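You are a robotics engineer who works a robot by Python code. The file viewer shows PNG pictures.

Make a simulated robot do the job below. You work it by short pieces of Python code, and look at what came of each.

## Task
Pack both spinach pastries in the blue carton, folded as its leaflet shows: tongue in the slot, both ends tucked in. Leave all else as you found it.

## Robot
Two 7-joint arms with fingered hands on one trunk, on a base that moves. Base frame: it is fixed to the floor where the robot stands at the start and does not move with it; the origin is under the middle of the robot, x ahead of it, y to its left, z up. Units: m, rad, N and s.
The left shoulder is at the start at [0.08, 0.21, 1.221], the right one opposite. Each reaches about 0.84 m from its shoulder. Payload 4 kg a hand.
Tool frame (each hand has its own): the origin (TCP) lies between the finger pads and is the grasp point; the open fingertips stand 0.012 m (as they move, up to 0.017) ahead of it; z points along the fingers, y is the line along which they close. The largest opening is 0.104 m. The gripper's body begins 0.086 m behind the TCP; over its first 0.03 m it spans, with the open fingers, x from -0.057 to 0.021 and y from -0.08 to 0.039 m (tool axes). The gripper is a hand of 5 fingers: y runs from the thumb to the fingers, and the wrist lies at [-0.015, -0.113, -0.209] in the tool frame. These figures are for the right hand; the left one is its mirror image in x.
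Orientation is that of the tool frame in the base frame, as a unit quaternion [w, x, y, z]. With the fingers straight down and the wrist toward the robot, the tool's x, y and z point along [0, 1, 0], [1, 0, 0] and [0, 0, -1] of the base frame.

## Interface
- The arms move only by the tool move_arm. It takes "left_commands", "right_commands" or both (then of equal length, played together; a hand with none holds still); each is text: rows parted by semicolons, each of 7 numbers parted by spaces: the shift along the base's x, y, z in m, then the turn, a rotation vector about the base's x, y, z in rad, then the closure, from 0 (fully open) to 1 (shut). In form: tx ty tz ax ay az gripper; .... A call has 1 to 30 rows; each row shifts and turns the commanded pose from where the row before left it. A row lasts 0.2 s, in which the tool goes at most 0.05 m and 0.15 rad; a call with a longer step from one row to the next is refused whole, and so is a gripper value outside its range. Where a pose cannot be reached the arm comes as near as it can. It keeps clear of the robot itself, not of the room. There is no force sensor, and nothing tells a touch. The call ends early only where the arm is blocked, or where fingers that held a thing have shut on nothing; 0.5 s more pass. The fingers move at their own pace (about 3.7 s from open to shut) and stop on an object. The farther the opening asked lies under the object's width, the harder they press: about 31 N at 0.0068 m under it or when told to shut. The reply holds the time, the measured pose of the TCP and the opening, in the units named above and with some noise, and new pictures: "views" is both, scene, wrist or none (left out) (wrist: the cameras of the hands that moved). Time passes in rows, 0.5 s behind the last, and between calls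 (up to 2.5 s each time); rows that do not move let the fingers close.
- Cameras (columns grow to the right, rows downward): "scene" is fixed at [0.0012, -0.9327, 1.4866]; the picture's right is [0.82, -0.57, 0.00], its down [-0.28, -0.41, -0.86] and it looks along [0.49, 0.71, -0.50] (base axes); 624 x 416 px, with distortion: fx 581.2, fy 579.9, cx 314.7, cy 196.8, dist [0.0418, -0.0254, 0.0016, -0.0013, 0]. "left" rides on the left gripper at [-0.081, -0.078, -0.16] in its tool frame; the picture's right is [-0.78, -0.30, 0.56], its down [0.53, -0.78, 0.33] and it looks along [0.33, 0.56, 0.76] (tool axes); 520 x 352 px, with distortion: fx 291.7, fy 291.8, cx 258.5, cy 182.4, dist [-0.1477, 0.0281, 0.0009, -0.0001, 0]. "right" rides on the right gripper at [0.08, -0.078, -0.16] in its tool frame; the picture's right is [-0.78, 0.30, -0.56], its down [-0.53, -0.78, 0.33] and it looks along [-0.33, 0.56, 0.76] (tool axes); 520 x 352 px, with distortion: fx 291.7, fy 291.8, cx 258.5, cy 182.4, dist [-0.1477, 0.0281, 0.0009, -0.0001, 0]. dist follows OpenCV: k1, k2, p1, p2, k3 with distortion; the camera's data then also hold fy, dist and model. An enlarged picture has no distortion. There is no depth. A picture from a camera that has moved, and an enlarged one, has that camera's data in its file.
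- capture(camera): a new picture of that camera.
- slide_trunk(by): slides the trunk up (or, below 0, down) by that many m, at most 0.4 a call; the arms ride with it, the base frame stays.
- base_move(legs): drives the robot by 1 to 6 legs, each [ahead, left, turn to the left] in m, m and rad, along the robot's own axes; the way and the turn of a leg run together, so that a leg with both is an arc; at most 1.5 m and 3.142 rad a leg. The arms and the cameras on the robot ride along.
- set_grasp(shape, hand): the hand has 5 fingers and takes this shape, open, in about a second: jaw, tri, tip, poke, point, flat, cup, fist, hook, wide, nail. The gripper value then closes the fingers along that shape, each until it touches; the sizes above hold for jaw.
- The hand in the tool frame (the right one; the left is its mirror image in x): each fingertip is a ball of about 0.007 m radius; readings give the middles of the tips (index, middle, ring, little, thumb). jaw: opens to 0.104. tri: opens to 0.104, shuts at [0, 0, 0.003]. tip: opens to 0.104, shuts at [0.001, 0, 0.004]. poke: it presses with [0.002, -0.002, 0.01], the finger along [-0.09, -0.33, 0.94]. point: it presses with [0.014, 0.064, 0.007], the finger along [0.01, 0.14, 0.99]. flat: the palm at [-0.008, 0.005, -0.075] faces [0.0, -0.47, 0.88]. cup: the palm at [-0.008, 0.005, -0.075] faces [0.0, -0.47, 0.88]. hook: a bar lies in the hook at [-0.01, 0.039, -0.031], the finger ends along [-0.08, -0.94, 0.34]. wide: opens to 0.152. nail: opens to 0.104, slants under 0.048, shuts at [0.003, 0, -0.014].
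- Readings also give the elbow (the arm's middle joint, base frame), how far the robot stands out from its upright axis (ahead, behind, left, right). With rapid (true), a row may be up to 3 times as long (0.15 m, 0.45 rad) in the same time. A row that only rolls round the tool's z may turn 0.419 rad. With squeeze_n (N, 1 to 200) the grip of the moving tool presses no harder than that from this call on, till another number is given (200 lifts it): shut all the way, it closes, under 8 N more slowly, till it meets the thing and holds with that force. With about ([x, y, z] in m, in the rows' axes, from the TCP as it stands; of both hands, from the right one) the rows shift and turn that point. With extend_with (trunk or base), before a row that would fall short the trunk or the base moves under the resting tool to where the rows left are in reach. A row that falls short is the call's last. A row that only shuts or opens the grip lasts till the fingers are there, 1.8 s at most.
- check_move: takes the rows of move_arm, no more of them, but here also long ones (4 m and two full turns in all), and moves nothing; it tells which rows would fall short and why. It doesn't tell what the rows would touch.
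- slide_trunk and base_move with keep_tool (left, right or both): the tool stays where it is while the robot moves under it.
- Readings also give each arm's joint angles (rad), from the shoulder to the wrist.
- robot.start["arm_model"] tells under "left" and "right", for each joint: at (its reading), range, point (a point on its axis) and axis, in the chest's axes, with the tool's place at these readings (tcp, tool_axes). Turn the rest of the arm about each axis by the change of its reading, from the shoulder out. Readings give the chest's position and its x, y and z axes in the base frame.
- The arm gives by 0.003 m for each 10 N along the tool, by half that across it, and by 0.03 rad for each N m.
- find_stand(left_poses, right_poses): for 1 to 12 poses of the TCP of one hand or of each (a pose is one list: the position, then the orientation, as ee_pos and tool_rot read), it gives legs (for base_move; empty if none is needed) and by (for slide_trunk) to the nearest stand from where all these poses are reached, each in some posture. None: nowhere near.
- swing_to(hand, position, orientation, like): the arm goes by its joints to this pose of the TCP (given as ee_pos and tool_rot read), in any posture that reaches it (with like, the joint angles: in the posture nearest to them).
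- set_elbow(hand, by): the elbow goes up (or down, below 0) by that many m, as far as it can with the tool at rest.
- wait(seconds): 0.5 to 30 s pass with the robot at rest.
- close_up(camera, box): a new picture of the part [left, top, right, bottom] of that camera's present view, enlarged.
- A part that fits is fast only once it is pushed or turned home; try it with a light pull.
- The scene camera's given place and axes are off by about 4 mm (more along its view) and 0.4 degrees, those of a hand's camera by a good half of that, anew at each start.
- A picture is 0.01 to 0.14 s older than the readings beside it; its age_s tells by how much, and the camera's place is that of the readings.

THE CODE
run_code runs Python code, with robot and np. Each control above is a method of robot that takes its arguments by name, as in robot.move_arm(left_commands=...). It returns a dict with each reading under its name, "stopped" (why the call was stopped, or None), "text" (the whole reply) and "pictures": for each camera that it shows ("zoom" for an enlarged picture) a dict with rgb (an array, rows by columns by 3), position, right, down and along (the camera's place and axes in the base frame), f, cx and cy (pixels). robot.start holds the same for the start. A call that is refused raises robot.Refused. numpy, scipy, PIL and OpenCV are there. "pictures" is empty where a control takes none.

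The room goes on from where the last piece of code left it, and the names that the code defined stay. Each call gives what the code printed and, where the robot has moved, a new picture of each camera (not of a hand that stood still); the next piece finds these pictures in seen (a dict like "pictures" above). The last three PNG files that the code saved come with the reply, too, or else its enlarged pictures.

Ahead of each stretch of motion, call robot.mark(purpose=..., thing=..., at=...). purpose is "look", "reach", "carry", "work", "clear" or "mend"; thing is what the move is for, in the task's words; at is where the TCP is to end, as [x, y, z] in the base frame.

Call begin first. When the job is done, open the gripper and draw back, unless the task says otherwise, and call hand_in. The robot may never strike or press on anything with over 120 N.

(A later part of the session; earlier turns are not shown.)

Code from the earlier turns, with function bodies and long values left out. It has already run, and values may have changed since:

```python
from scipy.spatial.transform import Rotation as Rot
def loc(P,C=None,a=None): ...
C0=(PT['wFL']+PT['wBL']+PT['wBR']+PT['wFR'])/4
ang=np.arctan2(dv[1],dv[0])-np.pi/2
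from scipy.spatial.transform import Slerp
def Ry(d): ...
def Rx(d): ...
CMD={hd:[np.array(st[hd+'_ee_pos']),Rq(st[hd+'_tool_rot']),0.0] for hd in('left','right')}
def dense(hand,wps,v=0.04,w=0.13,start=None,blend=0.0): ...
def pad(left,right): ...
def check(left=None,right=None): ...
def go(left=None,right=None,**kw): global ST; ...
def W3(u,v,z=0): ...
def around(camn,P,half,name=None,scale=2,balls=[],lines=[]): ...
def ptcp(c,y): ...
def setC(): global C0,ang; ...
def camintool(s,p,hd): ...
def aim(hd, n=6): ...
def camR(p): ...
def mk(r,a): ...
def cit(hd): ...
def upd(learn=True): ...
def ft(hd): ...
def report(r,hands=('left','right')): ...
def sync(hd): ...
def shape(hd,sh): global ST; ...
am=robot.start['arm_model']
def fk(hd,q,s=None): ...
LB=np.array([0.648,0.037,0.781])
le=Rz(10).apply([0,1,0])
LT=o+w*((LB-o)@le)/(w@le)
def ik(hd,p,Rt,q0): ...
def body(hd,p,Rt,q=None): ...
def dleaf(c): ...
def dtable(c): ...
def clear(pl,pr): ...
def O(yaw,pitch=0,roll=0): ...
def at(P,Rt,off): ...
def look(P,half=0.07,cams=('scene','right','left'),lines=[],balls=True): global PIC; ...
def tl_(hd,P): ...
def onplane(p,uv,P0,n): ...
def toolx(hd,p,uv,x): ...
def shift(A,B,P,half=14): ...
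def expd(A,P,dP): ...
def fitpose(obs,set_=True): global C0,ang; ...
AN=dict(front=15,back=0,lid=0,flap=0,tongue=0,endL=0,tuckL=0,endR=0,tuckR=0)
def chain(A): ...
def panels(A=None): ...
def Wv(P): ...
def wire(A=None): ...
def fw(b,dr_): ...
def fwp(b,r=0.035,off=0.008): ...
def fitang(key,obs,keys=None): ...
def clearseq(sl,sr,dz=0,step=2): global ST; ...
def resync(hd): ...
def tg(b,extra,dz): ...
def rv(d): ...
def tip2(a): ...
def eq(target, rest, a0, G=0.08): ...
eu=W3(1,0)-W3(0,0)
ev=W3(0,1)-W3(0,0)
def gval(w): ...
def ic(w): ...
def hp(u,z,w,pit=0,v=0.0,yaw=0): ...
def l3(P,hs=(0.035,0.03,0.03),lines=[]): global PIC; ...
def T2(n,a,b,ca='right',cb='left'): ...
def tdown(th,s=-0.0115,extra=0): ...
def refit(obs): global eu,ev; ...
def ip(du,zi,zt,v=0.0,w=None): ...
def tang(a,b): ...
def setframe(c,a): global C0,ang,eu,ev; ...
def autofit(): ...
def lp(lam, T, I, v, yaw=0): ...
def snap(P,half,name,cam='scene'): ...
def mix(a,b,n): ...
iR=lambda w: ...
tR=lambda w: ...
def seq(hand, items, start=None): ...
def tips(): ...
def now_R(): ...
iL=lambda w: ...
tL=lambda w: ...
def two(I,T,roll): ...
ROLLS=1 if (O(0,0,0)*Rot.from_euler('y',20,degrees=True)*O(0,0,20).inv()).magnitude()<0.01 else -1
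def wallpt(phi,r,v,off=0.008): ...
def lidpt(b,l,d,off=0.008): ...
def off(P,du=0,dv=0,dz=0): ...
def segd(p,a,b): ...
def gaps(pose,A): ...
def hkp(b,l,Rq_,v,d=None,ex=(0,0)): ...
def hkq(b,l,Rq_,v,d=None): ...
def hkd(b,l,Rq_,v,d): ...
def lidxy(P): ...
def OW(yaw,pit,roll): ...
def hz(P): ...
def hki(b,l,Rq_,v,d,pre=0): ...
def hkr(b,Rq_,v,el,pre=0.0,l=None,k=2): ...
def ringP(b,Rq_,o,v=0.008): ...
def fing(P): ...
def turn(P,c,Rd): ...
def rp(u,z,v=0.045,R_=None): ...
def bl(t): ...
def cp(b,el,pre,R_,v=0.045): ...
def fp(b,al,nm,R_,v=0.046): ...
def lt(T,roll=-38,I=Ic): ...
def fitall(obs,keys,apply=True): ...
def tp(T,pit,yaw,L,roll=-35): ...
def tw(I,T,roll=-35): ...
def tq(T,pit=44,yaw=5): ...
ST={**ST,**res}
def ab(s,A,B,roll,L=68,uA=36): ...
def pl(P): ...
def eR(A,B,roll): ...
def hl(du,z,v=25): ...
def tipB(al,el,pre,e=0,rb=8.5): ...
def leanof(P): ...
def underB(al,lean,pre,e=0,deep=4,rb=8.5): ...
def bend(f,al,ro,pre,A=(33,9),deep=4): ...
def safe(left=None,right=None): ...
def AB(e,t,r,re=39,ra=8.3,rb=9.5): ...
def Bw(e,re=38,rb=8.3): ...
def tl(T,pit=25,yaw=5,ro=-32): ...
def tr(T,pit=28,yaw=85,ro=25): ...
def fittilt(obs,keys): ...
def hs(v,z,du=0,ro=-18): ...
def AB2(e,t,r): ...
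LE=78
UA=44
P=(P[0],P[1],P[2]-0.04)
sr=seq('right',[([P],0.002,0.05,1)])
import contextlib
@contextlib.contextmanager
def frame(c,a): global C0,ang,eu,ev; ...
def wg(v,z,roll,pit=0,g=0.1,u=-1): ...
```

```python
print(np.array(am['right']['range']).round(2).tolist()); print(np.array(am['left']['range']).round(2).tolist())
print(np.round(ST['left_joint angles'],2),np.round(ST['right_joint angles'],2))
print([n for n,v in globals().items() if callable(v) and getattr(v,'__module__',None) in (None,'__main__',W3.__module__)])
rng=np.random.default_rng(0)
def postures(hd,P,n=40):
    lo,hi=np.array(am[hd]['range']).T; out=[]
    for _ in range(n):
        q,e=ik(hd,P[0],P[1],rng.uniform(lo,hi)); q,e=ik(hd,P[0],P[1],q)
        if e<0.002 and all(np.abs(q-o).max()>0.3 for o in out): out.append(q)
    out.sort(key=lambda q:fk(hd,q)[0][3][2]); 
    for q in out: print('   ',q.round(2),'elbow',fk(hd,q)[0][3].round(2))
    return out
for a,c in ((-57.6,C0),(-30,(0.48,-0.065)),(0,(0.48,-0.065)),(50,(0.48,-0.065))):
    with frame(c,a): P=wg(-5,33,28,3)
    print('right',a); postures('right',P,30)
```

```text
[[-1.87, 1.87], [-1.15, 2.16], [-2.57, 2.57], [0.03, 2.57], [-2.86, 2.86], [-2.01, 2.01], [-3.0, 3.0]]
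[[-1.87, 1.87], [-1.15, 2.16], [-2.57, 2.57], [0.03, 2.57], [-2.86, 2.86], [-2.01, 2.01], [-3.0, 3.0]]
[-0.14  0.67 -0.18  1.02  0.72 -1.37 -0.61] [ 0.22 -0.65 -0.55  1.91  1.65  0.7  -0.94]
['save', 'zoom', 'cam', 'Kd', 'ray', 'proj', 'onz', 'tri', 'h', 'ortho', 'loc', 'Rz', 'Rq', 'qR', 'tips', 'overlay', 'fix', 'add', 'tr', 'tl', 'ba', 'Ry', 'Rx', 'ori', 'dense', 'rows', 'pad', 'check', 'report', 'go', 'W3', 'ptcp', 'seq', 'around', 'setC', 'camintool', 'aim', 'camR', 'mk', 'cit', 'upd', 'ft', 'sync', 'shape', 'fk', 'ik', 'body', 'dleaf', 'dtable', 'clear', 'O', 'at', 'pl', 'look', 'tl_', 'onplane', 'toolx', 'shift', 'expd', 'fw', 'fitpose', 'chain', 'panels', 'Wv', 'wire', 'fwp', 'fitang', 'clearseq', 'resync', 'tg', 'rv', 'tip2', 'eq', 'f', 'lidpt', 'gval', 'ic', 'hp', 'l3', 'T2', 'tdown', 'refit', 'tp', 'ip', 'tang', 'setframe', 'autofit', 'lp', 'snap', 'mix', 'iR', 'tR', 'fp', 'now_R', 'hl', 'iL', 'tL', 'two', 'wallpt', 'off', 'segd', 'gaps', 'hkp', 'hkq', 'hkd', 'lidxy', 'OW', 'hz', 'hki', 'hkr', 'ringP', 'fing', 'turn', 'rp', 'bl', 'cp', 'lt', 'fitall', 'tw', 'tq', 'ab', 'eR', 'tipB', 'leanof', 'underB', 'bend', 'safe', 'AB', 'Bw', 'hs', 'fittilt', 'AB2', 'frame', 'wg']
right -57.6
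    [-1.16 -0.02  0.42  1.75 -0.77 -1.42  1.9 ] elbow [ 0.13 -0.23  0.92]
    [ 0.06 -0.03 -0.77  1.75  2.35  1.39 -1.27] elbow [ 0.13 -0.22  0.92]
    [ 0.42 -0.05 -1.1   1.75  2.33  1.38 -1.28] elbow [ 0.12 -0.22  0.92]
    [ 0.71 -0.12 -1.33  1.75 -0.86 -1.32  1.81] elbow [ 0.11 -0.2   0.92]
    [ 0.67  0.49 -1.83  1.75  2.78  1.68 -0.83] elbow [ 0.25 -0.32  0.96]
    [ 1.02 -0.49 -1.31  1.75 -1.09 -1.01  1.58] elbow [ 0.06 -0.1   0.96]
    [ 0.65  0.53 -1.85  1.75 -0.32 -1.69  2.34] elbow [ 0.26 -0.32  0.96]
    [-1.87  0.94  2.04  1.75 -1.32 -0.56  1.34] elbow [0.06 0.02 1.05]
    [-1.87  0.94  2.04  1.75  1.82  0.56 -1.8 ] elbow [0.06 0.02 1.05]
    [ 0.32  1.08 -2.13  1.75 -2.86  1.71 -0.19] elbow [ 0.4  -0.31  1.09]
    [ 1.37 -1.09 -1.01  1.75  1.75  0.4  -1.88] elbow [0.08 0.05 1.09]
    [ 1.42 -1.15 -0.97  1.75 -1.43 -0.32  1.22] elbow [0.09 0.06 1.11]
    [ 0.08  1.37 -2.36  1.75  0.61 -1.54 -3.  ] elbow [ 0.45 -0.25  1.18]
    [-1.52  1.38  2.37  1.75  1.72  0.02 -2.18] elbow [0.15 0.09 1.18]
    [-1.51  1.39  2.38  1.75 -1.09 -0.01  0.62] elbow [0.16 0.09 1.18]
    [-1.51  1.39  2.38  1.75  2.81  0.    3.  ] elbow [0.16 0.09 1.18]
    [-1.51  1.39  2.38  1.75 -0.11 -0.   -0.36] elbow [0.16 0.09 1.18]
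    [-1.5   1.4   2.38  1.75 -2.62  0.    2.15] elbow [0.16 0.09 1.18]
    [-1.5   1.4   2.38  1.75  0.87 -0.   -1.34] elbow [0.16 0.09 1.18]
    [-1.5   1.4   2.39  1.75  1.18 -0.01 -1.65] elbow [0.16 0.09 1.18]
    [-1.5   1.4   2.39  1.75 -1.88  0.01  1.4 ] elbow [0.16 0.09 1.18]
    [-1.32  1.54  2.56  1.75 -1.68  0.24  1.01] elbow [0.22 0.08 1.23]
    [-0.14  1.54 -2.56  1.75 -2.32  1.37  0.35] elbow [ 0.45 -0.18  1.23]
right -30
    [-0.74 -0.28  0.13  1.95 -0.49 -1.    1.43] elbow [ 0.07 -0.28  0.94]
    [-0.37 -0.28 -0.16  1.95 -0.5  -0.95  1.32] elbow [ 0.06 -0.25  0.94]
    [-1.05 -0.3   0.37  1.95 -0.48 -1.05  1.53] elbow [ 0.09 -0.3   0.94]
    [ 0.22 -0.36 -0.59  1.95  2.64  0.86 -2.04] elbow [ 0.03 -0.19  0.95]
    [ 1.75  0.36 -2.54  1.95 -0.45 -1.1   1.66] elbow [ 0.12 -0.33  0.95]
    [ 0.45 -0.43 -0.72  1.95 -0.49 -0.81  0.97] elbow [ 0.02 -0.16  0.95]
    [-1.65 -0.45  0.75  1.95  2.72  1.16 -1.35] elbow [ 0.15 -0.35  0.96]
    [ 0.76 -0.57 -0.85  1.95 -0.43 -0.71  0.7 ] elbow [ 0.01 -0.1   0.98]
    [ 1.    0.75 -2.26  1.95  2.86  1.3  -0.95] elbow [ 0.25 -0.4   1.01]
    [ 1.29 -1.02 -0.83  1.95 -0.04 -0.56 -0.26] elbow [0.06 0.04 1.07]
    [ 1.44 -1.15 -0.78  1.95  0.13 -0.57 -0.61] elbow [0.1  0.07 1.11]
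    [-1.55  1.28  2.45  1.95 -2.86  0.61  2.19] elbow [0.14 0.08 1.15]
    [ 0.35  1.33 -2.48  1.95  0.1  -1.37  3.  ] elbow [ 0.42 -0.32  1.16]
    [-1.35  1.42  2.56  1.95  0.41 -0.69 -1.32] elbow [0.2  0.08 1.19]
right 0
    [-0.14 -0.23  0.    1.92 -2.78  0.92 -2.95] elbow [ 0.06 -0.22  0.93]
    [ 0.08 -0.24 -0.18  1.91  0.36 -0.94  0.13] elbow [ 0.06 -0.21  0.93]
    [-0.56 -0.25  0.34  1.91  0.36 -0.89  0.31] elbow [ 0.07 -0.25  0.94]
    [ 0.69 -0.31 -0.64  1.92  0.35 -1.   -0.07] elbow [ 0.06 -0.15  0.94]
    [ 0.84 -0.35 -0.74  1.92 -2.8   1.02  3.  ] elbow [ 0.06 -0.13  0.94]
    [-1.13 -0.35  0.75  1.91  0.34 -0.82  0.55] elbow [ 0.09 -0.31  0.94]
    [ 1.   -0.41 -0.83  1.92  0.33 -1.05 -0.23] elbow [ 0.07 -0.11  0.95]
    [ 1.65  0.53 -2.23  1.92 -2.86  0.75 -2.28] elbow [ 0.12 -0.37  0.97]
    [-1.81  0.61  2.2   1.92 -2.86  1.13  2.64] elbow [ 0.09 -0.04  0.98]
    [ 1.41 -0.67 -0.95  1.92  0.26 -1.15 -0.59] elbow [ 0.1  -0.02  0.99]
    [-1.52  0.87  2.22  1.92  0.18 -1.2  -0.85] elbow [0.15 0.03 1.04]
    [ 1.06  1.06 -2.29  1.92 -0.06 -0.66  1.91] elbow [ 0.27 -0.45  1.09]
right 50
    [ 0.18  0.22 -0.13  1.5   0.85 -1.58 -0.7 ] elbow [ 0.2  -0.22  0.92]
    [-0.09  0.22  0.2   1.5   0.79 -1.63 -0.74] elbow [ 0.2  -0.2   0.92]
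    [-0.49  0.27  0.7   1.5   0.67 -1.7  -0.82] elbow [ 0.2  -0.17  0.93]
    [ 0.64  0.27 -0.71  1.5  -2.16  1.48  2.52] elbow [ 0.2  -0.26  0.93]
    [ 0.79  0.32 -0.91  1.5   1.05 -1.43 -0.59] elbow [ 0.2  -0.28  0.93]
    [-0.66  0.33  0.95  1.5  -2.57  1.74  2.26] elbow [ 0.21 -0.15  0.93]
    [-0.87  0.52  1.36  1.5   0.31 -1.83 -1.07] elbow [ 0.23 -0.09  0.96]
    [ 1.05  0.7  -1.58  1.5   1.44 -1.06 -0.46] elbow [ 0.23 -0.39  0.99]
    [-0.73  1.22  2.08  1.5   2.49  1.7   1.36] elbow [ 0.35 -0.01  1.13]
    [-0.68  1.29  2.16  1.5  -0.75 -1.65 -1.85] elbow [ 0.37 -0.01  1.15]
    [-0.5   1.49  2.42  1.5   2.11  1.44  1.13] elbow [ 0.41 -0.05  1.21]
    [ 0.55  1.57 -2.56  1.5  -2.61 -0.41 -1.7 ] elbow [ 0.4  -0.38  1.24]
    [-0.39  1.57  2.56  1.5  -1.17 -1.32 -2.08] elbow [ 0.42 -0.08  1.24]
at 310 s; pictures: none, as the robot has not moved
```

```python
def eL(A,B,roll): return ab(1,A,B,roll,LE,UA)
CT=(0.46,0.045); AT=50
LE=74; UA=37
with frame(CT,AT):
    Lsb=off(eL((33,11),(80,-13),45),0,0.09,0.08)
    rec=[eL((33,30),(88,3),45),eL((33,11),(80,-13),45),eL((33,9),(68,-13),45)]+[bend(eL,al,ro,pre,A=(33,z)) for al,ro,pre,z in((0,46,0,8.5),(20,44,1,8),(40,39,1.5,7),(58,32,2,7))]
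    rec+=[eL((x,8.5),underB(al,60,1),ro) for x,al,ro in((26,74,36),(19,88,40),(13,106,42))]
    rec+=[eL(A,B,40) for A,B in zip(((18,24),(42,36),(66,31),(69,17)),((57,21),(73,19),(80,8),(78,-4)))]
    UA=29
    rec+=[eL((67,8),(75,-8),42)]+[eL(*AB(*k),42) for k in((12,104,13.5),(25,114,11),(38,119,10))]+[eL(*AB2(*k),42) for k in((50,121,13),(57,123,11),(66,115,7.5))]+[eL((11,45.5),Bw(71),42),eL((10,57),Bw(94),42)]
    UA=37
    RT=wg(-5,33,28,3,0.4)
print('standby',Lsb[0])
sl=dense('left',[off(CMD['left'],0,0.01,0.05),(np.array([0.47,0.16,0.90]),Slerp([0,1],Rot.concatenate([CMD['left'][1],Lsb[1]]))(0.45),0.35),Lsb],v=0.04,w=0.14,blend=1)
sr=dense('right',[off(CMD['right'],0,-0.01,0.06)],v=0.02)
check(sl,sr); clearseq(sl,sr,step=2)
```

```text
0 46 lean 54 B [ 68.  -11.2] curled (u,x,z) [[28.0, 78.0, 22.0], [34.0, 93.0, 15.0], [38.0, 104.0, 7.0]]
20 44 lean 49 B [67.1 -2.1] curled (u,x,z) [[28.0, 76.0, 27.0], [33.0, 92.0, 20.0], [36.0, 104.0, 13.0]]
40 39 lean 42 B [64.   5.9] curled (u,x,z) [[28.0, 73.0, 32.0], [31.0, 90.0, 27.0], [32.0, 102.0, 21.0]]
58 32 lean 33 B [59.4 11.8] curled (u,x,z) [[26.0, 68.0, 38.0], [28.0, 86.0, 35.0], [29.0, 99.0, 31.0]]
standby [0.2926 0.2016 0.8642]
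12 rows: left hand would fall short: row 11, 12 (row 11: the arm would meet the robot's body; short by 0.039 m and 0.14 rad; another posture of the arm reaches the last pose; with extend_with the robot looks for a place from which the rows are in reach)
left fingertips at the last pose, as now bent (base frame): [[0.334, 0.204, 0.874], [0.277, 0.239, 0.888], [0.273, 0.256, 0.883], [0.272, 0.268, 0.879], [0.255, 0.193, 0.849]]
right fingertips at the last pose, as now bent (base frame): [[0.464, -0.178, 0.899], [0.403, -0.156, 0.919], [0.386, -0.163, 0.913], [0.375, -0.17, 0.91], [0.421, -0.109, 0.879]]
 0 | [-0.1  0.7 -0.2  1.1  0.7 -1.4 -0.6] e0.000 leaf 0.063 tab 0.131 | [ 0.2 -0.7 -0.6  2.   1.7  0.7 -1. ] e0.000 leaf 0.323 tab 0.095 | btw 0.148 13 0
 2 | [-0.   0.5 -0.1  1.4  0.7 -1.5 -0.5] e0.000 leaf 0.083 tab 0.121 | [ 0.2 -0.7 -0.6  2.1  1.7  0.7 -1.1] e0.000 leaf 0.339 tab 0.124 | btw 0.147 0 0
 4 | [ 0.1  0.3  0.   1.7  0.8 -1.6 -0.5] e0.000 leaf 0.119 tab 0.133 | [ 0.2 -0.7 -0.6  2.1  1.8  0.8 -1.2] e0.000 leaf 0.348 tab 0.139 | btw 0.168 0 0
 6 | [ 0.3  0.1  0.1  1.9  0.9 -1.7 -0.6] e0.000 leaf 0.157 tab 0.156 | [ 0.2 -0.7 -0.6  2.1  1.8  0.8 -1.2] e0.000 leaf 0.348 tab 0.139 | btw 0.209 0 0
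 8 | [ 0.4 -0.3  0.3  2.   1.1 -1.6 -0.7] e0.000 leaf 0.215 tab 0.139 | [ 0.2 -0.7 -0.6  2.1  1.8  0.8 -1.2] e0.000 leaf 0.348 tab 0.139 | btw 0.196 12 16
10 | [ 0.6 -0.6  0.4  2.   1.4 -1.6 -0.9] e0.000 leaf 0.281 tab 0.113 | [ 0.2 -0.7 -0.6  2.1  1.8  0.8 -1.2] e0.000 leaf 0.348 tab 0.139 | btw 0.132 12 14
11 | [ 0.7 -0.7  0.5  2.   1.5 -1.6 -1. ] e0.000 leaf 0.318 tab 0.109 | [ 0.2 -0.7 -0.6  2.1  1.8  0.8 -1.2] e0.000 leaf 0.348 tab 0.139 | btw 0.105 12 14
at 310 s; pictures: scene
```

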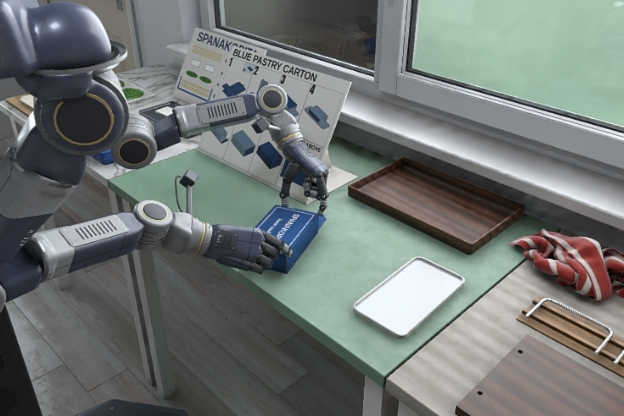

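```python
DB=np.array([-0.08,0,0])
sh=lambda P,d:(P[0]+d,P[1],P[2])
with frame(CT,AT): Lsb=off(eL((33,11),(80,-13),45),0.06,0.04,0.07)
print(Lsb[0])
Lm=(np.array([0.50,0.16,0.89]),Slerp([0,1],Rot.concatenate([CMD['left'][1],Lsb[1]]))(0.5),0.35)
sl=dense('left',[off(CMD['left'],0,0.008,0.035),Lm,sh(Lsb,-DB)],v=0.04,w=0.14,blend=1)
sr=dense('right',[off(CMD['right'],0,-0.005,0.03),(CMD['right'][0]+[0.08,0,0.09],None,None)],v=0.02,blend=1)
check(sl,sr); clearseq(sl,sr,step=2)
s2=dense('left',[sh(p,-DB) for p in rec],v=0.04,w=0.14,start=sl[-1]); check(sl+s2,sr+dense('right',[sh(sr[-1],np.array([0,-0.2,0]))],start=sr[-1]))
# after base move
q={hd:np.array(ST[hd+'_joint angles']) for hd in('left','right')}
for hd,s in(('left',sl),('right',sr)):
    for p in s: q[hd],e=ik(hd,p[0],p[1],q[hd])
keepST=ST; keepCMD={k:list(v) for k,v in CMD.items()}
try:
    ST={**ST,'chest position':list(np.array(ST['chest position'])+DB)}
    A=wg(-5,33,28,3); Ah=off(A,0,-0.02,0.07)
    q1,e=ik('right',Ah[0],Ah[1],[0.1,-0.1,-0.77,1.8,-0.78,-1.4,1.87]); print(q['right'].round(2),q1.round(2),e)
    BL=body('left',Lsb[0],Lsb[1],q['left'])
    for t in np.linspace(0,1,9):
        qq=q['right']+(q1-q['right'])*t; _,p,Rr=fk('right',qq); B=body('right',p,Rr,qq)+[(p,0.06)]
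        print(t,p.round(3),'leaf %.3f tab %.3f left %.3f'%(min(dleaf(c)-r for c,r in B),min(dtable(c)-r for c,r in B),min(np.linalg.norm(a-b)-r-s for a,r in B for b,s in BL)))
    ST={**ST,'left_joint angles':q['left'],'right_joint angles':q1}; CMD['left']=list(Lsb); CMD['right']=list(Ah)
    wps=[A]
    for c,a in(((0.48,-0.06),-45),((0.465,-0.02),-5),(CT,AT)):
        with frame(c,a): wps.append(wg(-5,33,28,3,0.1))
    s3=dense('right',wps,v=0.03,w=0.14); clearseq(None,s3,step=3)
    for p in s3: q1,e=ik('right',p[0],p[1],q1)
    ST['right_joint angles']=q1; CMD['right']=list(s3[-1]); print(); clearseq(rec,None,step=1)
finally:
    ST=keepST; CMD.update(keepCMD)
```

```text
[0.3695 0.2154 0.8542]
11 rows: every row is in reach
left fingertips at the last pose, as now bent (base frame): [[0.491, 0.218, 0.864], [0.434, 0.253, 0.878], [0.43, 0.27, 0.873], [0.429, 0.282, 0.869], [0.412, 0.207, 0.839]]
right fingertips at the last pose, as now bent (base frame): [[0.552, -0.173, 0.929], [0.491, -0.151, 0.949], [0.475, -0.158, 0.943], [0.463, -0.164, 0.94], [0.51, -0.104, 0.909]]
 0 | [-0.1  0.7 -0.2  1.1  0.7 -1.4 -0.6] e0.000 leaf 0.059 tab 0.125 | [ 0.2 -0.7 -0.6  2.   1.7  0.7 -1. ] e0.000 leaf 0.323 tab 0.098 | btw 0.146 0 0
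 2 | [ 0.   0.4 -0.1  1.5  0.8 -1.5 -0.5] e0.000 leaf 0.077 tab 0.122 | [ 0.3 -0.6 -0.6  2.   1.8  0.8 -1.2] e0.000 leaf 0.320 tab 0.119 | btw 0.135 0 0
 4 | [ 0.2  0.2  0.   1.7  0.8 -1.5 -0.6] e0.000 leaf 0.106 tab 0.133 | [ 0.3 -0.4 -0.7  2.   2.   0.9 -1.4] e0.000 leaf 0.306 tab 0.139 | btw 0.163 0 0
 6 | [ 0.3  0.1  0.2  1.8  1.  -1.5 -0.6] e0.000 leaf 0.133 tab 0.141 | [ 0.3 -0.3 -0.8  2.   2.1  1.  -1.4] e0.000 leaf 0.293 tab 0.161 | btw 0.217 0 0
 8 | [ 0.4 -0.1  0.2  1.8  1.1 -1.4 -0.6] e0.000 leaf 0.152 tab 0.117 | [ 0.3 -0.3 -0.8  2.   2.1  1.  -1.4] e0.000 leaf 0.293 tab 0.161 | btw 0.233 12 15
10 | [ 0.5 -0.3  0.3  1.8  1.3 -1.2 -0.7] e0.000 leaf 0.172 tab 0.089 | [ 0.3 -0.3 -0.8  2.   2.1  1.  -1.4] e0.000 leaf 0.293 tab 0.161 | btw 0.212 12 14
33 rows: every row is in reach
left fingertips at the last pose, as now bent (base frame): [[0.494, 0.128, 0.839], [0.43, 0.111, 0.859], [0.415, 0.12, 0.855], [0.405, 0.127, 0.852], [0.446, 0.063, 0.82]]
right fingertips at the last pose, as now bent (base frame): [[0.552, -0.373, 0.929], [0.491, -0.351, 0.949], [0.475, -0.358, 0.943], [0.463, -0.364, 0.94], [0.509, -0.304, 0.909]]
[ 0.36 -0.27 -0.8   2.04  2.12  1.03 -1.45] [ 0.04  0.26 -0.71  1.76 -0.58 -1.57  1.73] 1.923674648880266e-05
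0.0 [ 0.449 -0.14   0.922] leaf 0.241 tab 0.081 left 0.211
0.125 [ 0.493 -0.107  1.024] leaf 0.237 tab 0.183 left 0.220
0.25 [ 0.49  -0.031  1.093] leaf 0.240 tab 0.218 left 0.229
0.375 [0.463 0.054 1.101] leaf 0.252 tab 0.212 left 0.225
0.5 [0.436 0.112 1.053] leaf 0.243 tab 0.209 left 0.145
0.625 [0.428 0.124 0.978] leaf 0.211 tab 0.137 left 0.097
0.75 [0.443 0.086 0.909] leaf 0.171 tab 0.068 left 0.130
0.875 [0.471 0.009 0.873] leaf 0.141 tab 0.032 left 0.215
1.0 [ 0.493 -0.087  0.885] leaf 0.164 tab 0.044 left 0.241
 0 | [ 0.5 -0.3  0.3  1.8  1.3 -1.2 -0.7] e0.000 leaf 0.242 tab 0.089 | [ 0.   0.2 -0.7  1.7 -0.6 -1.5  1.8] e0.000 leaf 0.253 tab 0.114 | btw 0.235 0 3
 3 | [ 0.5 -0.3  0.3  1.8  1.3 -1.2 -0.7] e0.000 leaf 0.242 tab 0.089 | [ 0.1  0.1 -0.7  1.7 -0.6 -1.2  1.6] e0.000 leaf 0.243 tab 0.072 | btw 0.232 0 3
 6 | [ 0.5 -0.3  0.3  1.8  1.3 -1.2 -0.7] e0.000 leaf 0.242 tab 0.089 | [ 0.2 -0.  -0.6  1.7 -0.3 -0.9  1. ] e0.000 leaf 0.227 tab 0.072 | btw 0.243 0 0
 9 | [ 0.5 -0.3  0.3  1.8  1.3 -1.2 -0.7] e0.000 leaf 0.242 tab 0.089 | [ 0.3  0.  -0.5  1.7  0.3 -0.9  0.3] e0.000 leaf 0.206 tab 0.072 | btw 0.251 0 0
12 | [ 0.5 -0.3  0.3  1.8  1.3 -1.2 -0.7] e0.000 leaf 0.242 tab 0.089 | [ 0.3  0.2 -0.6  1.5  0.7 -1.1 -0.1] e0.000 leaf 0.172 tab 0.072 | btw 0.265 0 0
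15 | [ 0.5 -0.3  0.3  1.8  1.3 -1.2 -0.7] e0.000 leaf 0.242 tab 0.089 | [ 0.2  0.5 -0.6  1.2  1.  -1.2 -0.4] e0.000 leaf 0.135 tab 0.072 | btw 0.252 8 8

 0 | [ 0.4 -0.3  0.1  1.6  1.4 -1.2 -1. ] e0.000 leaf 0.229 tab 0.037 | [ 0.2  0.5 -0.6  1.2  1.  -1.2 -0.4] e0.000 leaf 0.135 tab 0.072 | btw 0.199 8 8
 1 | [ 0.5 -0.5  0.   1.7  1.4 -0.9 -1. ] e0.000 leaf 0.242 tab 0.019 | [ 0.2  0.5 -0.6  1.2  1.  -1.2 -0.4] e0.000 leaf 0.135 tab 0.072 | btw 0.201 8 8
 2 | [ 0.6 -0.6 -0.1  1.7  1.4 -0.7 -1. ] e0.000 leaf 0.261 tab 0.019 | [ 0.2  0.5 -0.6  1.2  1.  -1.2 -0.4] e0.000 leaf 0.135 tab 0.072 | btw 0.199 8 8
 3 | [ 0.6 -0.6 -0.1  1.8  1.4 -0.7 -0.9] e0.000 leaf 0.260 tab 0.018 | [ 0.2  0.5 -0.6  1.2  1.  -1.2 -0.4] e0.000 leaf 0.135 tab 0.072 | btw 0.200 8 8
 4 | [ 0.7 -0.6 -0.2  1.9  1.  -0.7 -0.6] e0.000 leaf 0.258 tab 0.024 | [ 0.2  0.5 -0.6  1.2  1.  -1.2 -0.4] e0.000 leaf 0.135 tab 0.072 | btw 0.185 0 0
 5 | [ 0.8 -0.6 -0.4  1.9  0.6 -0.8 -0.2] e0.000 leaf 0.256 tab 0.033 | [ 0.2  0.5 -0.6  1.2  1.  -1.2 -0.4] e0.000 leaf 0.135 tab 0.072 | btw 0.154 0 0
 6 | [ 1.  -0.7 -0.6  2.   0.2 -0.8 -0. ] e0.000 leaf 0.253 tab 0.045 | [ 0.2  0.5 -0.6  1.2  1.  -1.2 -0.4] e0.000 leaf 0.135 tab 0.072 | btw 0.120 0 0
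 7 | [ 1.  -0.6 -0.6  2.   0.3 -0.9 -0.1] e0.000 leaf 0.245 tab 0.041 | [ 0.2  0.5 -0.6  1.2  1.  -1.2 -0.4] e0.000 leaf 0.135 tab 0.072 | btw 0.131 0 0
 8 | [ 1.  -0.5 -0.5  1.9  0.4 -1.  -0.1] e0.000 leaf 0.237 tab 0.036 | [ 0.2  0.5 -0.6  1.2  1.  -1.2 -0.4] e0.000 leaf 0.135 tab 0.072 | btw 0.140 0 0
 9 | [ 1.  -0.5 -0.6  1.9  0.5 -1.  -0. ] e0.000 leaf 0.232 tab 0.033 | [ 0.2  0.5 -0.6  1.2  1.  -1.2 -0.4] e0.000 leaf 0.135 tab 0.072 | btw 0.140 0 0
10 | [ 0.9 -0.6 -0.4  1.9  0.7 -1.  -0.4] e0.000 leaf 0.245 tab 0.048 | [ 0.2  0.5 -0.6  1.2  1.  -1.2 -0.4] e0.000 leaf 0.135 tab 0.072 | btw 0.157 0 0
11 | [ 0.9 -0.7 -0.3  2.   1.  -0.7 -0.8] e0.000 leaf 0.278 tab 0.057 | [ 0.2  0.5 -0.6  1.2  1.  -1.2 -0.4] e0.000 leaf 0.135 tab 0.072 | btw 0.181 0 0
12 | [ 1.  -1.  -0.3  1.9  1.4 -0.6 -1.3] e0.000 leaf 0.309 tab 0.068 | [ 0.2  0.5 -0.6  1.2  1.  -1.2 -0.4] e0.000 leaf 0.135 tab 0.072 | btw 0.178 0 0
13 | [ 1.1 -1.  -0.3  1.9  1.5 -0.5 -1.4] e0.000 leaf 0.307 tab 0.062 | [ 0.2  0.5 -0.6  1.2  1.  -1.2 -0.4] e0.000 leaf 0.135 tab 0.072 | btw 0.170 0 0
14 | [ 1.1 -1.  -0.3  1.8  1.4 -0.5 -1.3] e0.000 leaf 0.308 tab 0.060 | [ 0.2  0.5 -0.6  1.2  1.  -1.2 -0.4] e0.000 leaf 0.135 tab 0.072 | btw 0.170 0 0
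15 | [ 1.3 -1.1 -0.4  1.8  1.7 -0.6 -1.8] e0.000 leaf 0.304 tab 0.061 | [ 0.2  0.5 -0.6  1.2  1.  -1.2 -0.4] e0.000 leaf 0.135 tab 0.072 | btw 0.142 0 0
16 | [ 1.3 -1.1 -0.4  1.8  1.5 -0.6 -1.6] e0.000 leaf 0.299 tab 0.060 | [ 0.2  0.5 -0.6  1.2  1.  -1.2 -0.4] e0.000 leaf 0.135 tab 0.072 | btw 0.140 0 0
17 | [ 1.3 -1.1 -0.4  1.9  1.4 -0.6 -1.4] e0.000 leaf 0.294 tab 0.061 | [ 0.2  0.5 -0.6  1.2  1.  -1.2 -0.4] e0.000 leaf 0.135 tab 0.072 | btw 0.135 0 0
18 | [ 1.3 -1.1 -0.5  1.9  1.1 -0.7 -1.2] e0.000 leaf 0.282 tab 0.060 | [ 0.2  0.5 -0.6  1.2  1.  -1.2 -0.4] e0.000 leaf 0.135 tab 0.072 | btw 0.130 0 0
19 | [ 1.4 -1.1 -0.5  1.9  1.  -0.7 -1.1] e0.000 leaf 0.278 tab 0.061 | [ 0.2  0.5 -0.6  1.2  1.  -1.2 -0.4] e0.000 leaf 0.135 tab 0.072 | btw 0.124 0 0
20 | [ 1.4 -1.1 -0.5  1.9  0.9 -0.7 -1.1] e0.000 leaf 0.279 tab 0.064 | [ 0.2  0.5 -0.6  1.2  1.  -1.2 -0.4] e0.000 leaf 0.135 tab 0.072 | btw 0.117 0 0
21 | [ 1.4 -1.2 -0.5  1.9  1.  -0.6 -1.2] e0.000 leaf 0.283 tab 0.067 | [ 0.2  0.5 -0.6  1.2  1.  -1.2 -0.4] e0.000 leaf 0.135 tab 0.072 | btw 0.110 0 0
22 | [ 1.2 -1.2 -0.6  1.8  1.9 -0.3 -1.9] e0.000 leaf 0.294 tab 0.079 | [ 0.2  0.5 -0.6  1.2  1.  -1.2 -0.4] e0.000 leaf 0.135 tab 0.072 | btw 0.085 0 0
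at 310 s; pictures: scene
```

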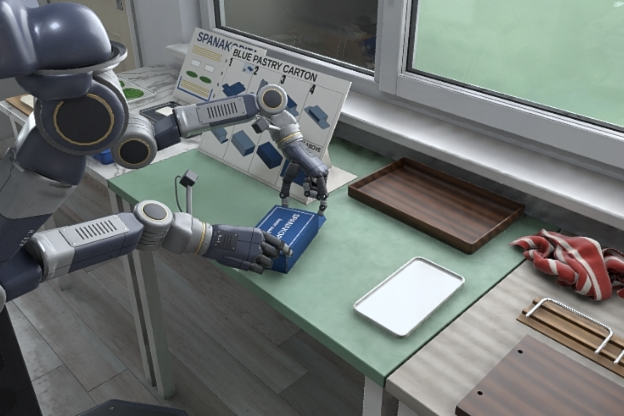

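```python
DB=np.array([-0.075,0,0])
l0=off(CMD['left'],0,0.008,0.02); l0=(l0[0],l0[1],0.30)
Lm=(np.array([0.51,0.16,0.885]),Slerp([0,1],Rot.concatenate([CMD['left'][1],Lsb[1]]))(0.5),0.30)
sl=dense('left',[l0,Lm,(Lsb[0]-DB,Lsb[1],0.30)],v=0.03,w=0.14,blend=1)
sr=dense('right',[off(CMD['right'],0,-0.01,0.03),(CMD['right'][0]+[0.01,-0.02,0.09],None,None)],v=0.012,blend=1)
safe(sl,sr); print(len(sl),len(sr))
robot.mark(purpose='clear',thing='right end of the blue carton',at=[float(x) for x in sr[-1][0]])
go(left=sl,right=sr)
robot.mark(purpose='reach',thing='blue carton',at=[float(x) for x in sr[-1][0]+DB])
r=robot.base_move(legs=[[-0.075,0,0]]); ST={**ST,**r}; print(r['text'])
upd(False)
for hd in('left','right'): resync(hd)
l3(W3(0,0,0.02),(0.1,0.09,0.09),lines=wire())
```

```text
13 9
left pos [0.4451 0.2174 0.8546] err mm [0.6 2.  0.5] rot [-0.001  0.015 -0.003] w 0.0691 q [ 0.46 -0.33  0.27  1.84  1.3  -1.24 -0.7 ]
right pos [ 0.4589 -0.1605  0.9214] err mm [-0.5 -0.2 -1. ] rot [0.006 0.001 0.007] w 0.0713 q [ 0.24 -0.64 -0.6   2.21  1.96  0.79 -1.39]
clock: 314.9
left_ee_pos: [0.3723, 0.2165, 0.8544]
left_tool_rot: [0.38, 0.646, 0.648, -0.138]
left_grip_width: 0.0691
left_shape: tip
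left_fingertips: [[0.0003, 0.0431, 0.0042], [0.0088, -0.0041, -0.0471], [0.0247, -0.0073, -0.0561], [0.036, -0.0078, -0.0615], [0.0001, -0.0447, 0.0029]]
left_joint angles: [0.461, -0.328, 0.274, 1.841, 1.297, -1.244, -0.698]
left_elbow: [-0.0238, 0.1541, 0.943]
right_ee_pos: [0.3856, -0.1594, 0.9209]
right_tool_rot: [0.017, 0.879, 0.293, 0.376]
right_grip_width: 0.0713
right_shape: tip
right_fingertips: [[0.0001, 0.0411, 0.0039], [-0.0087, -0.0027, -0.0469], [-0.0252, -0.0069, -0.0551], [-0.0368, -0.0072, -0.0627], [-0.001, -0.0438, 0.0031]]
right_joint angles: [0.244, -0.642, -0.593, 2.208, 1.967, 0.787, -1.389]
right_elbow: [-0.1134, -0.1762, 0.9889]
trunk travel left (down, up): [-0.596, 0.244]
robot x, y, heading: [-0.0052, -0.0024, 0.002]
stands out: [0.426, 0.27, 0.407, 0.288]
chest position: [-0.0034, 0.0006, 1.2216]
chest axes: [[1.0, 0.0018, -0.0005], [-0.0018, 1.0, -0.0003], [0.0005, 0.0003, 1.0]]
sync left [-72.    1.   -0.4] [-0.004 -0.005  0.001]
sync right [-74.5   0.8  -1.9] [ 0.017 -0.009 -0.009]
at 315 s; pictures: scene, right, left, a.png, b.png, c.png
```

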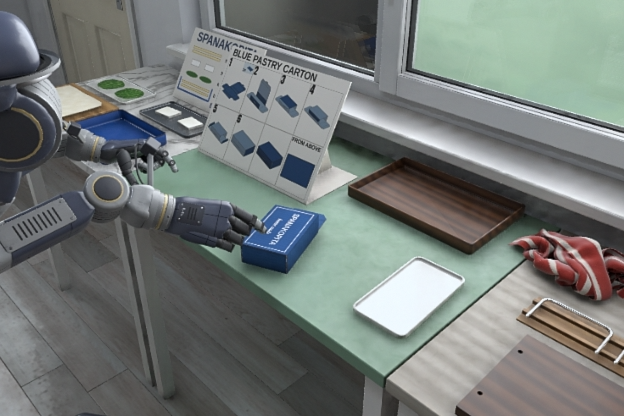

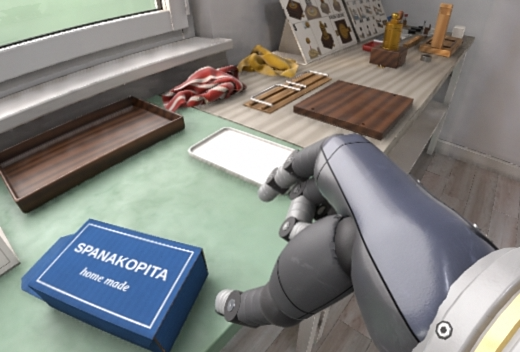

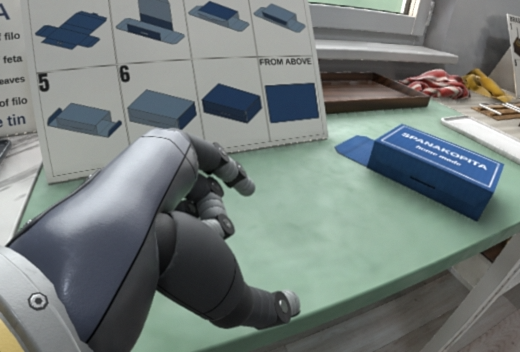

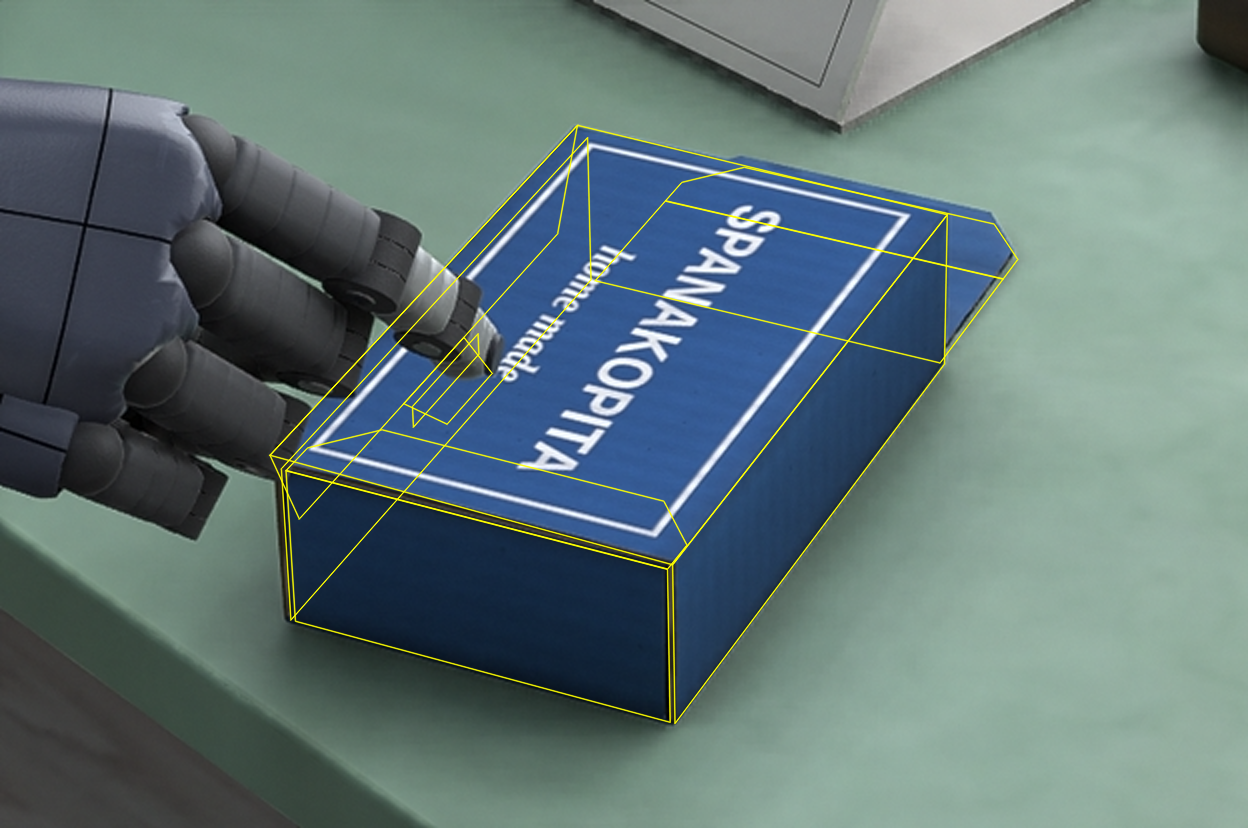

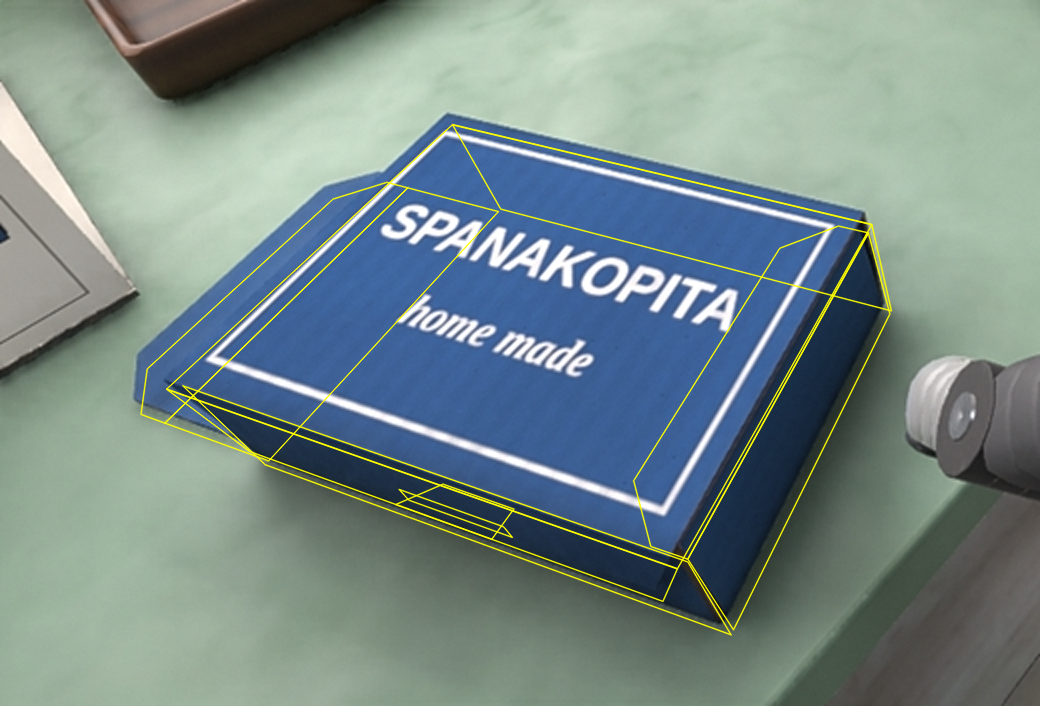

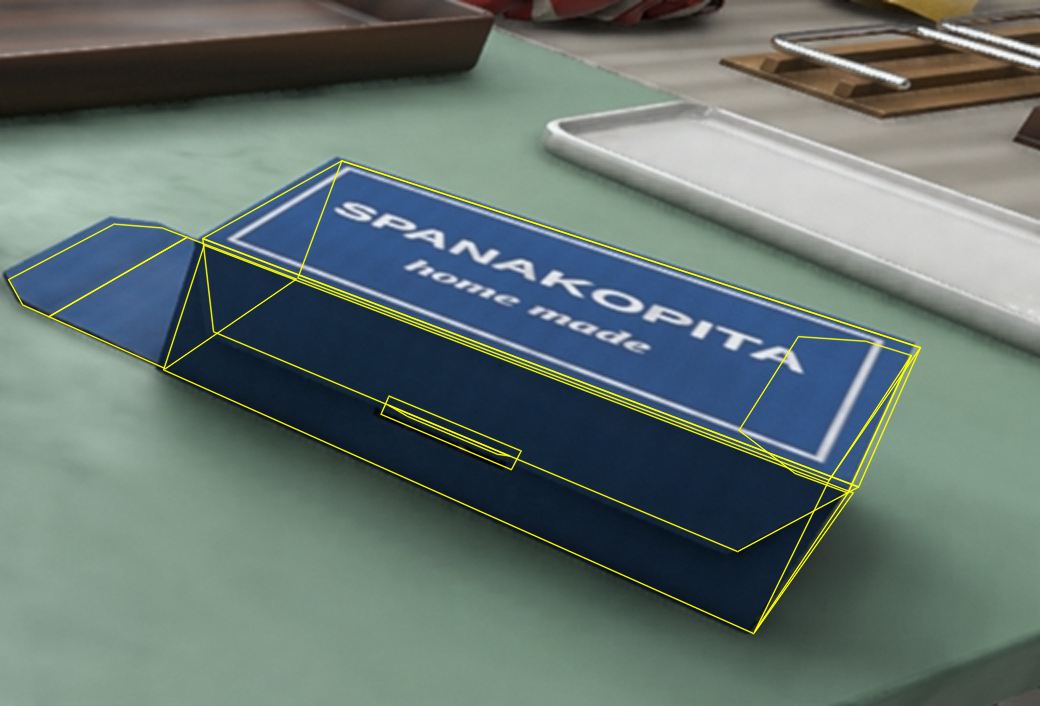

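```python
A=wg(-5,33,28,3); Ah=off(A,0,-0.03,0.08)
q0=np.array(ST['right_joint angles'])
q1,e=ik('right',Ah[0],Ah[1],[0.4,0.0,-0.9,1.8,-0.7,-1.4,1.7]); print(q1.round(2),e)
BL=body('left',CMD['left'][0],CMD['left'][1],np.array(ST['left_joint angles']))+[(CMD['left'][0],0.06)]
mn=1
for t in np.linspace(0,1,9):
    qq=q0+(q1-q0)*t; _,p,Rr=fk('right',qq); B=body('right',p,Rr,qq)+[(p,0.06)]
    d=(min(dleaf(c)-r for c,r in B),min(dtable(c)-r for c,r in B),min(np.linalg.norm(a-b)-r-s for a,r in B for b,s in BL)); mn=min(mn,*d)
    print(t,p.round(3),'leaf %.3f tab %.3f left %.3f'%d)
assert mn>0.02
robot.mark(purpose='reach',thing='blue carton',at=[float(x) for x in Ah[0]])
try:
    r=robot.swing_to(hand='right',position=[float(x) for x in Ah[0]],orientation=[float(x) for x in np.roll(Ah[1].as_quat(),1)],like=[float(x) for x in q1]); ST={**ST,**r}; print(r['text'])
    resync('right'); resync('left')
except robot.Refused as e: print('refused',e)
```

```text
[ 0.21  0.26 -0.9   1.83 -0.55 -1.62  1.74] 2.1766494057385184e-05
0.0 [ 0.383 -0.16   0.922] leaf 0.299 tab 0.085 left 0.199
0.125 [ 0.434 -0.108  1.014] leaf 0.276 tab 0.173 left 0.201
0.25 [ 0.439 -0.025  1.073] leaf 0.272 tab 0.232 left 0.206
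0.375 [0.417 0.058 1.078] leaf 0.280 tab 0.235 left 0.159
0.5 [0.394 0.111 1.035] leaf 0.270 tab 0.194 left 0.090
0.625 [0.39  0.119 0.966] leaf 0.239 tab 0.125 left 0.030
0.75 [0.411 0.08  0.904] leaf 0.197 tab 0.063 left 0.031
0.875 [0.449 0.003 0.876] leaf 0.163 tab 0.035 left 0.108
1.0 [ 0.485 -0.092  0.895] leaf 0.178 tab 0.054 left 0.211
clock: 319.5
left_ee_pos: [0.3729, 0.2165, 0.8526]
left_tool_rot: [0.379, 0.646, 0.647, -0.14]
left_grip_width: 0.0691
left_shape: tip
left_fingertips: [[0.0003, 0.0431, 0.0042], [0.0088, -0.0041, -0.0471], [0.0247, -0.0073, -0.0561], [0.036, -0.0078, -0.0615], [0.0001, -0.0447, 0.0029]]
left_joint angles: [0.461, -0.328, 0.276, 1.843, 1.297, -1.246, -0.696]
left_elbow: [-0.0251, 0.1532, 0.943]
right_ee_pos: [0.4841, -0.0922, 0.8956]
right_tool_rot: [-0.041, 0.93, 0.276, 0.237]
right_grip_width: 0.0716
right_shape: tip
right_fingertips: [[0.0001, 0.0411, 0.0039], [-0.0087, -0.0027, -0.0469], [-0.0252, -0.0069, -0.0551], [-0.0368, -0.0072, -0.0627], [-0.001, -0.0438, 0.0031]]
right_joint angles: [0.175, 0.255, -0.876, 1.836, -0.569, -1.637, 1.735]
right_elbow: [0.1348, -0.2379, 0.9274]
trunk travel left (down, up): [-0.596, 0.244]
robot x, y, heading: [-0.0051, -0.0024, 0.002]
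stands out: [0.522, 0.27, 0.407, 0.303]
chest position: [-0.0024, -0.0004, 1.2214]
chest axes: [[1.0, 0.0018, -0.0014], [-0.0018, 1.0, -0.0003], [0.0014, 0.0003, 1.0]]
sync right [ 99.7  67.1 -25.3] [ 0.015 -0.011 -0.012]
sync left [-0. -0.  0.] [-0.002 -0.008  0.002]
at 320 s; pictures: scene, right
```

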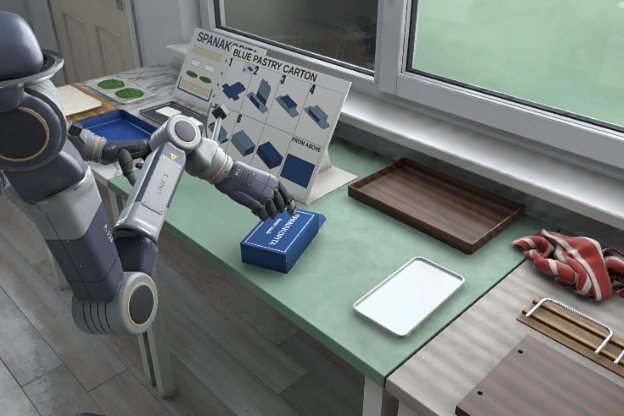

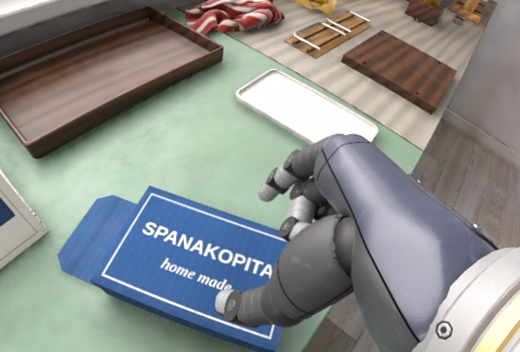

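```python
shape('right','wide')
print([(loc(p)*1000).round().tolist() for p in ft('right')])
l3(W3(0,0,0.04),(0.12,0.09,0.12),lines=wire())
```

```text
right wide [[0.0064, 0.0815, -0.0144], [-0.0109, 0.0777, -0.011], [-0.0303, 0.0762, -0.0122], [-0.0465, 0.0685, -0.0294], [-0.0015, -0.0834, -0.0143]] 0.1509
[[80.0, -36.0, 133.0], [77.0, -50.0, 122.0], [76.0, -67.0, 114.0], [68.0, -90.0, 121.0], [-84.0, -42.0, 121.0]]
at 320 s; pictures: scene, right, a.png, b.png, c.png
```

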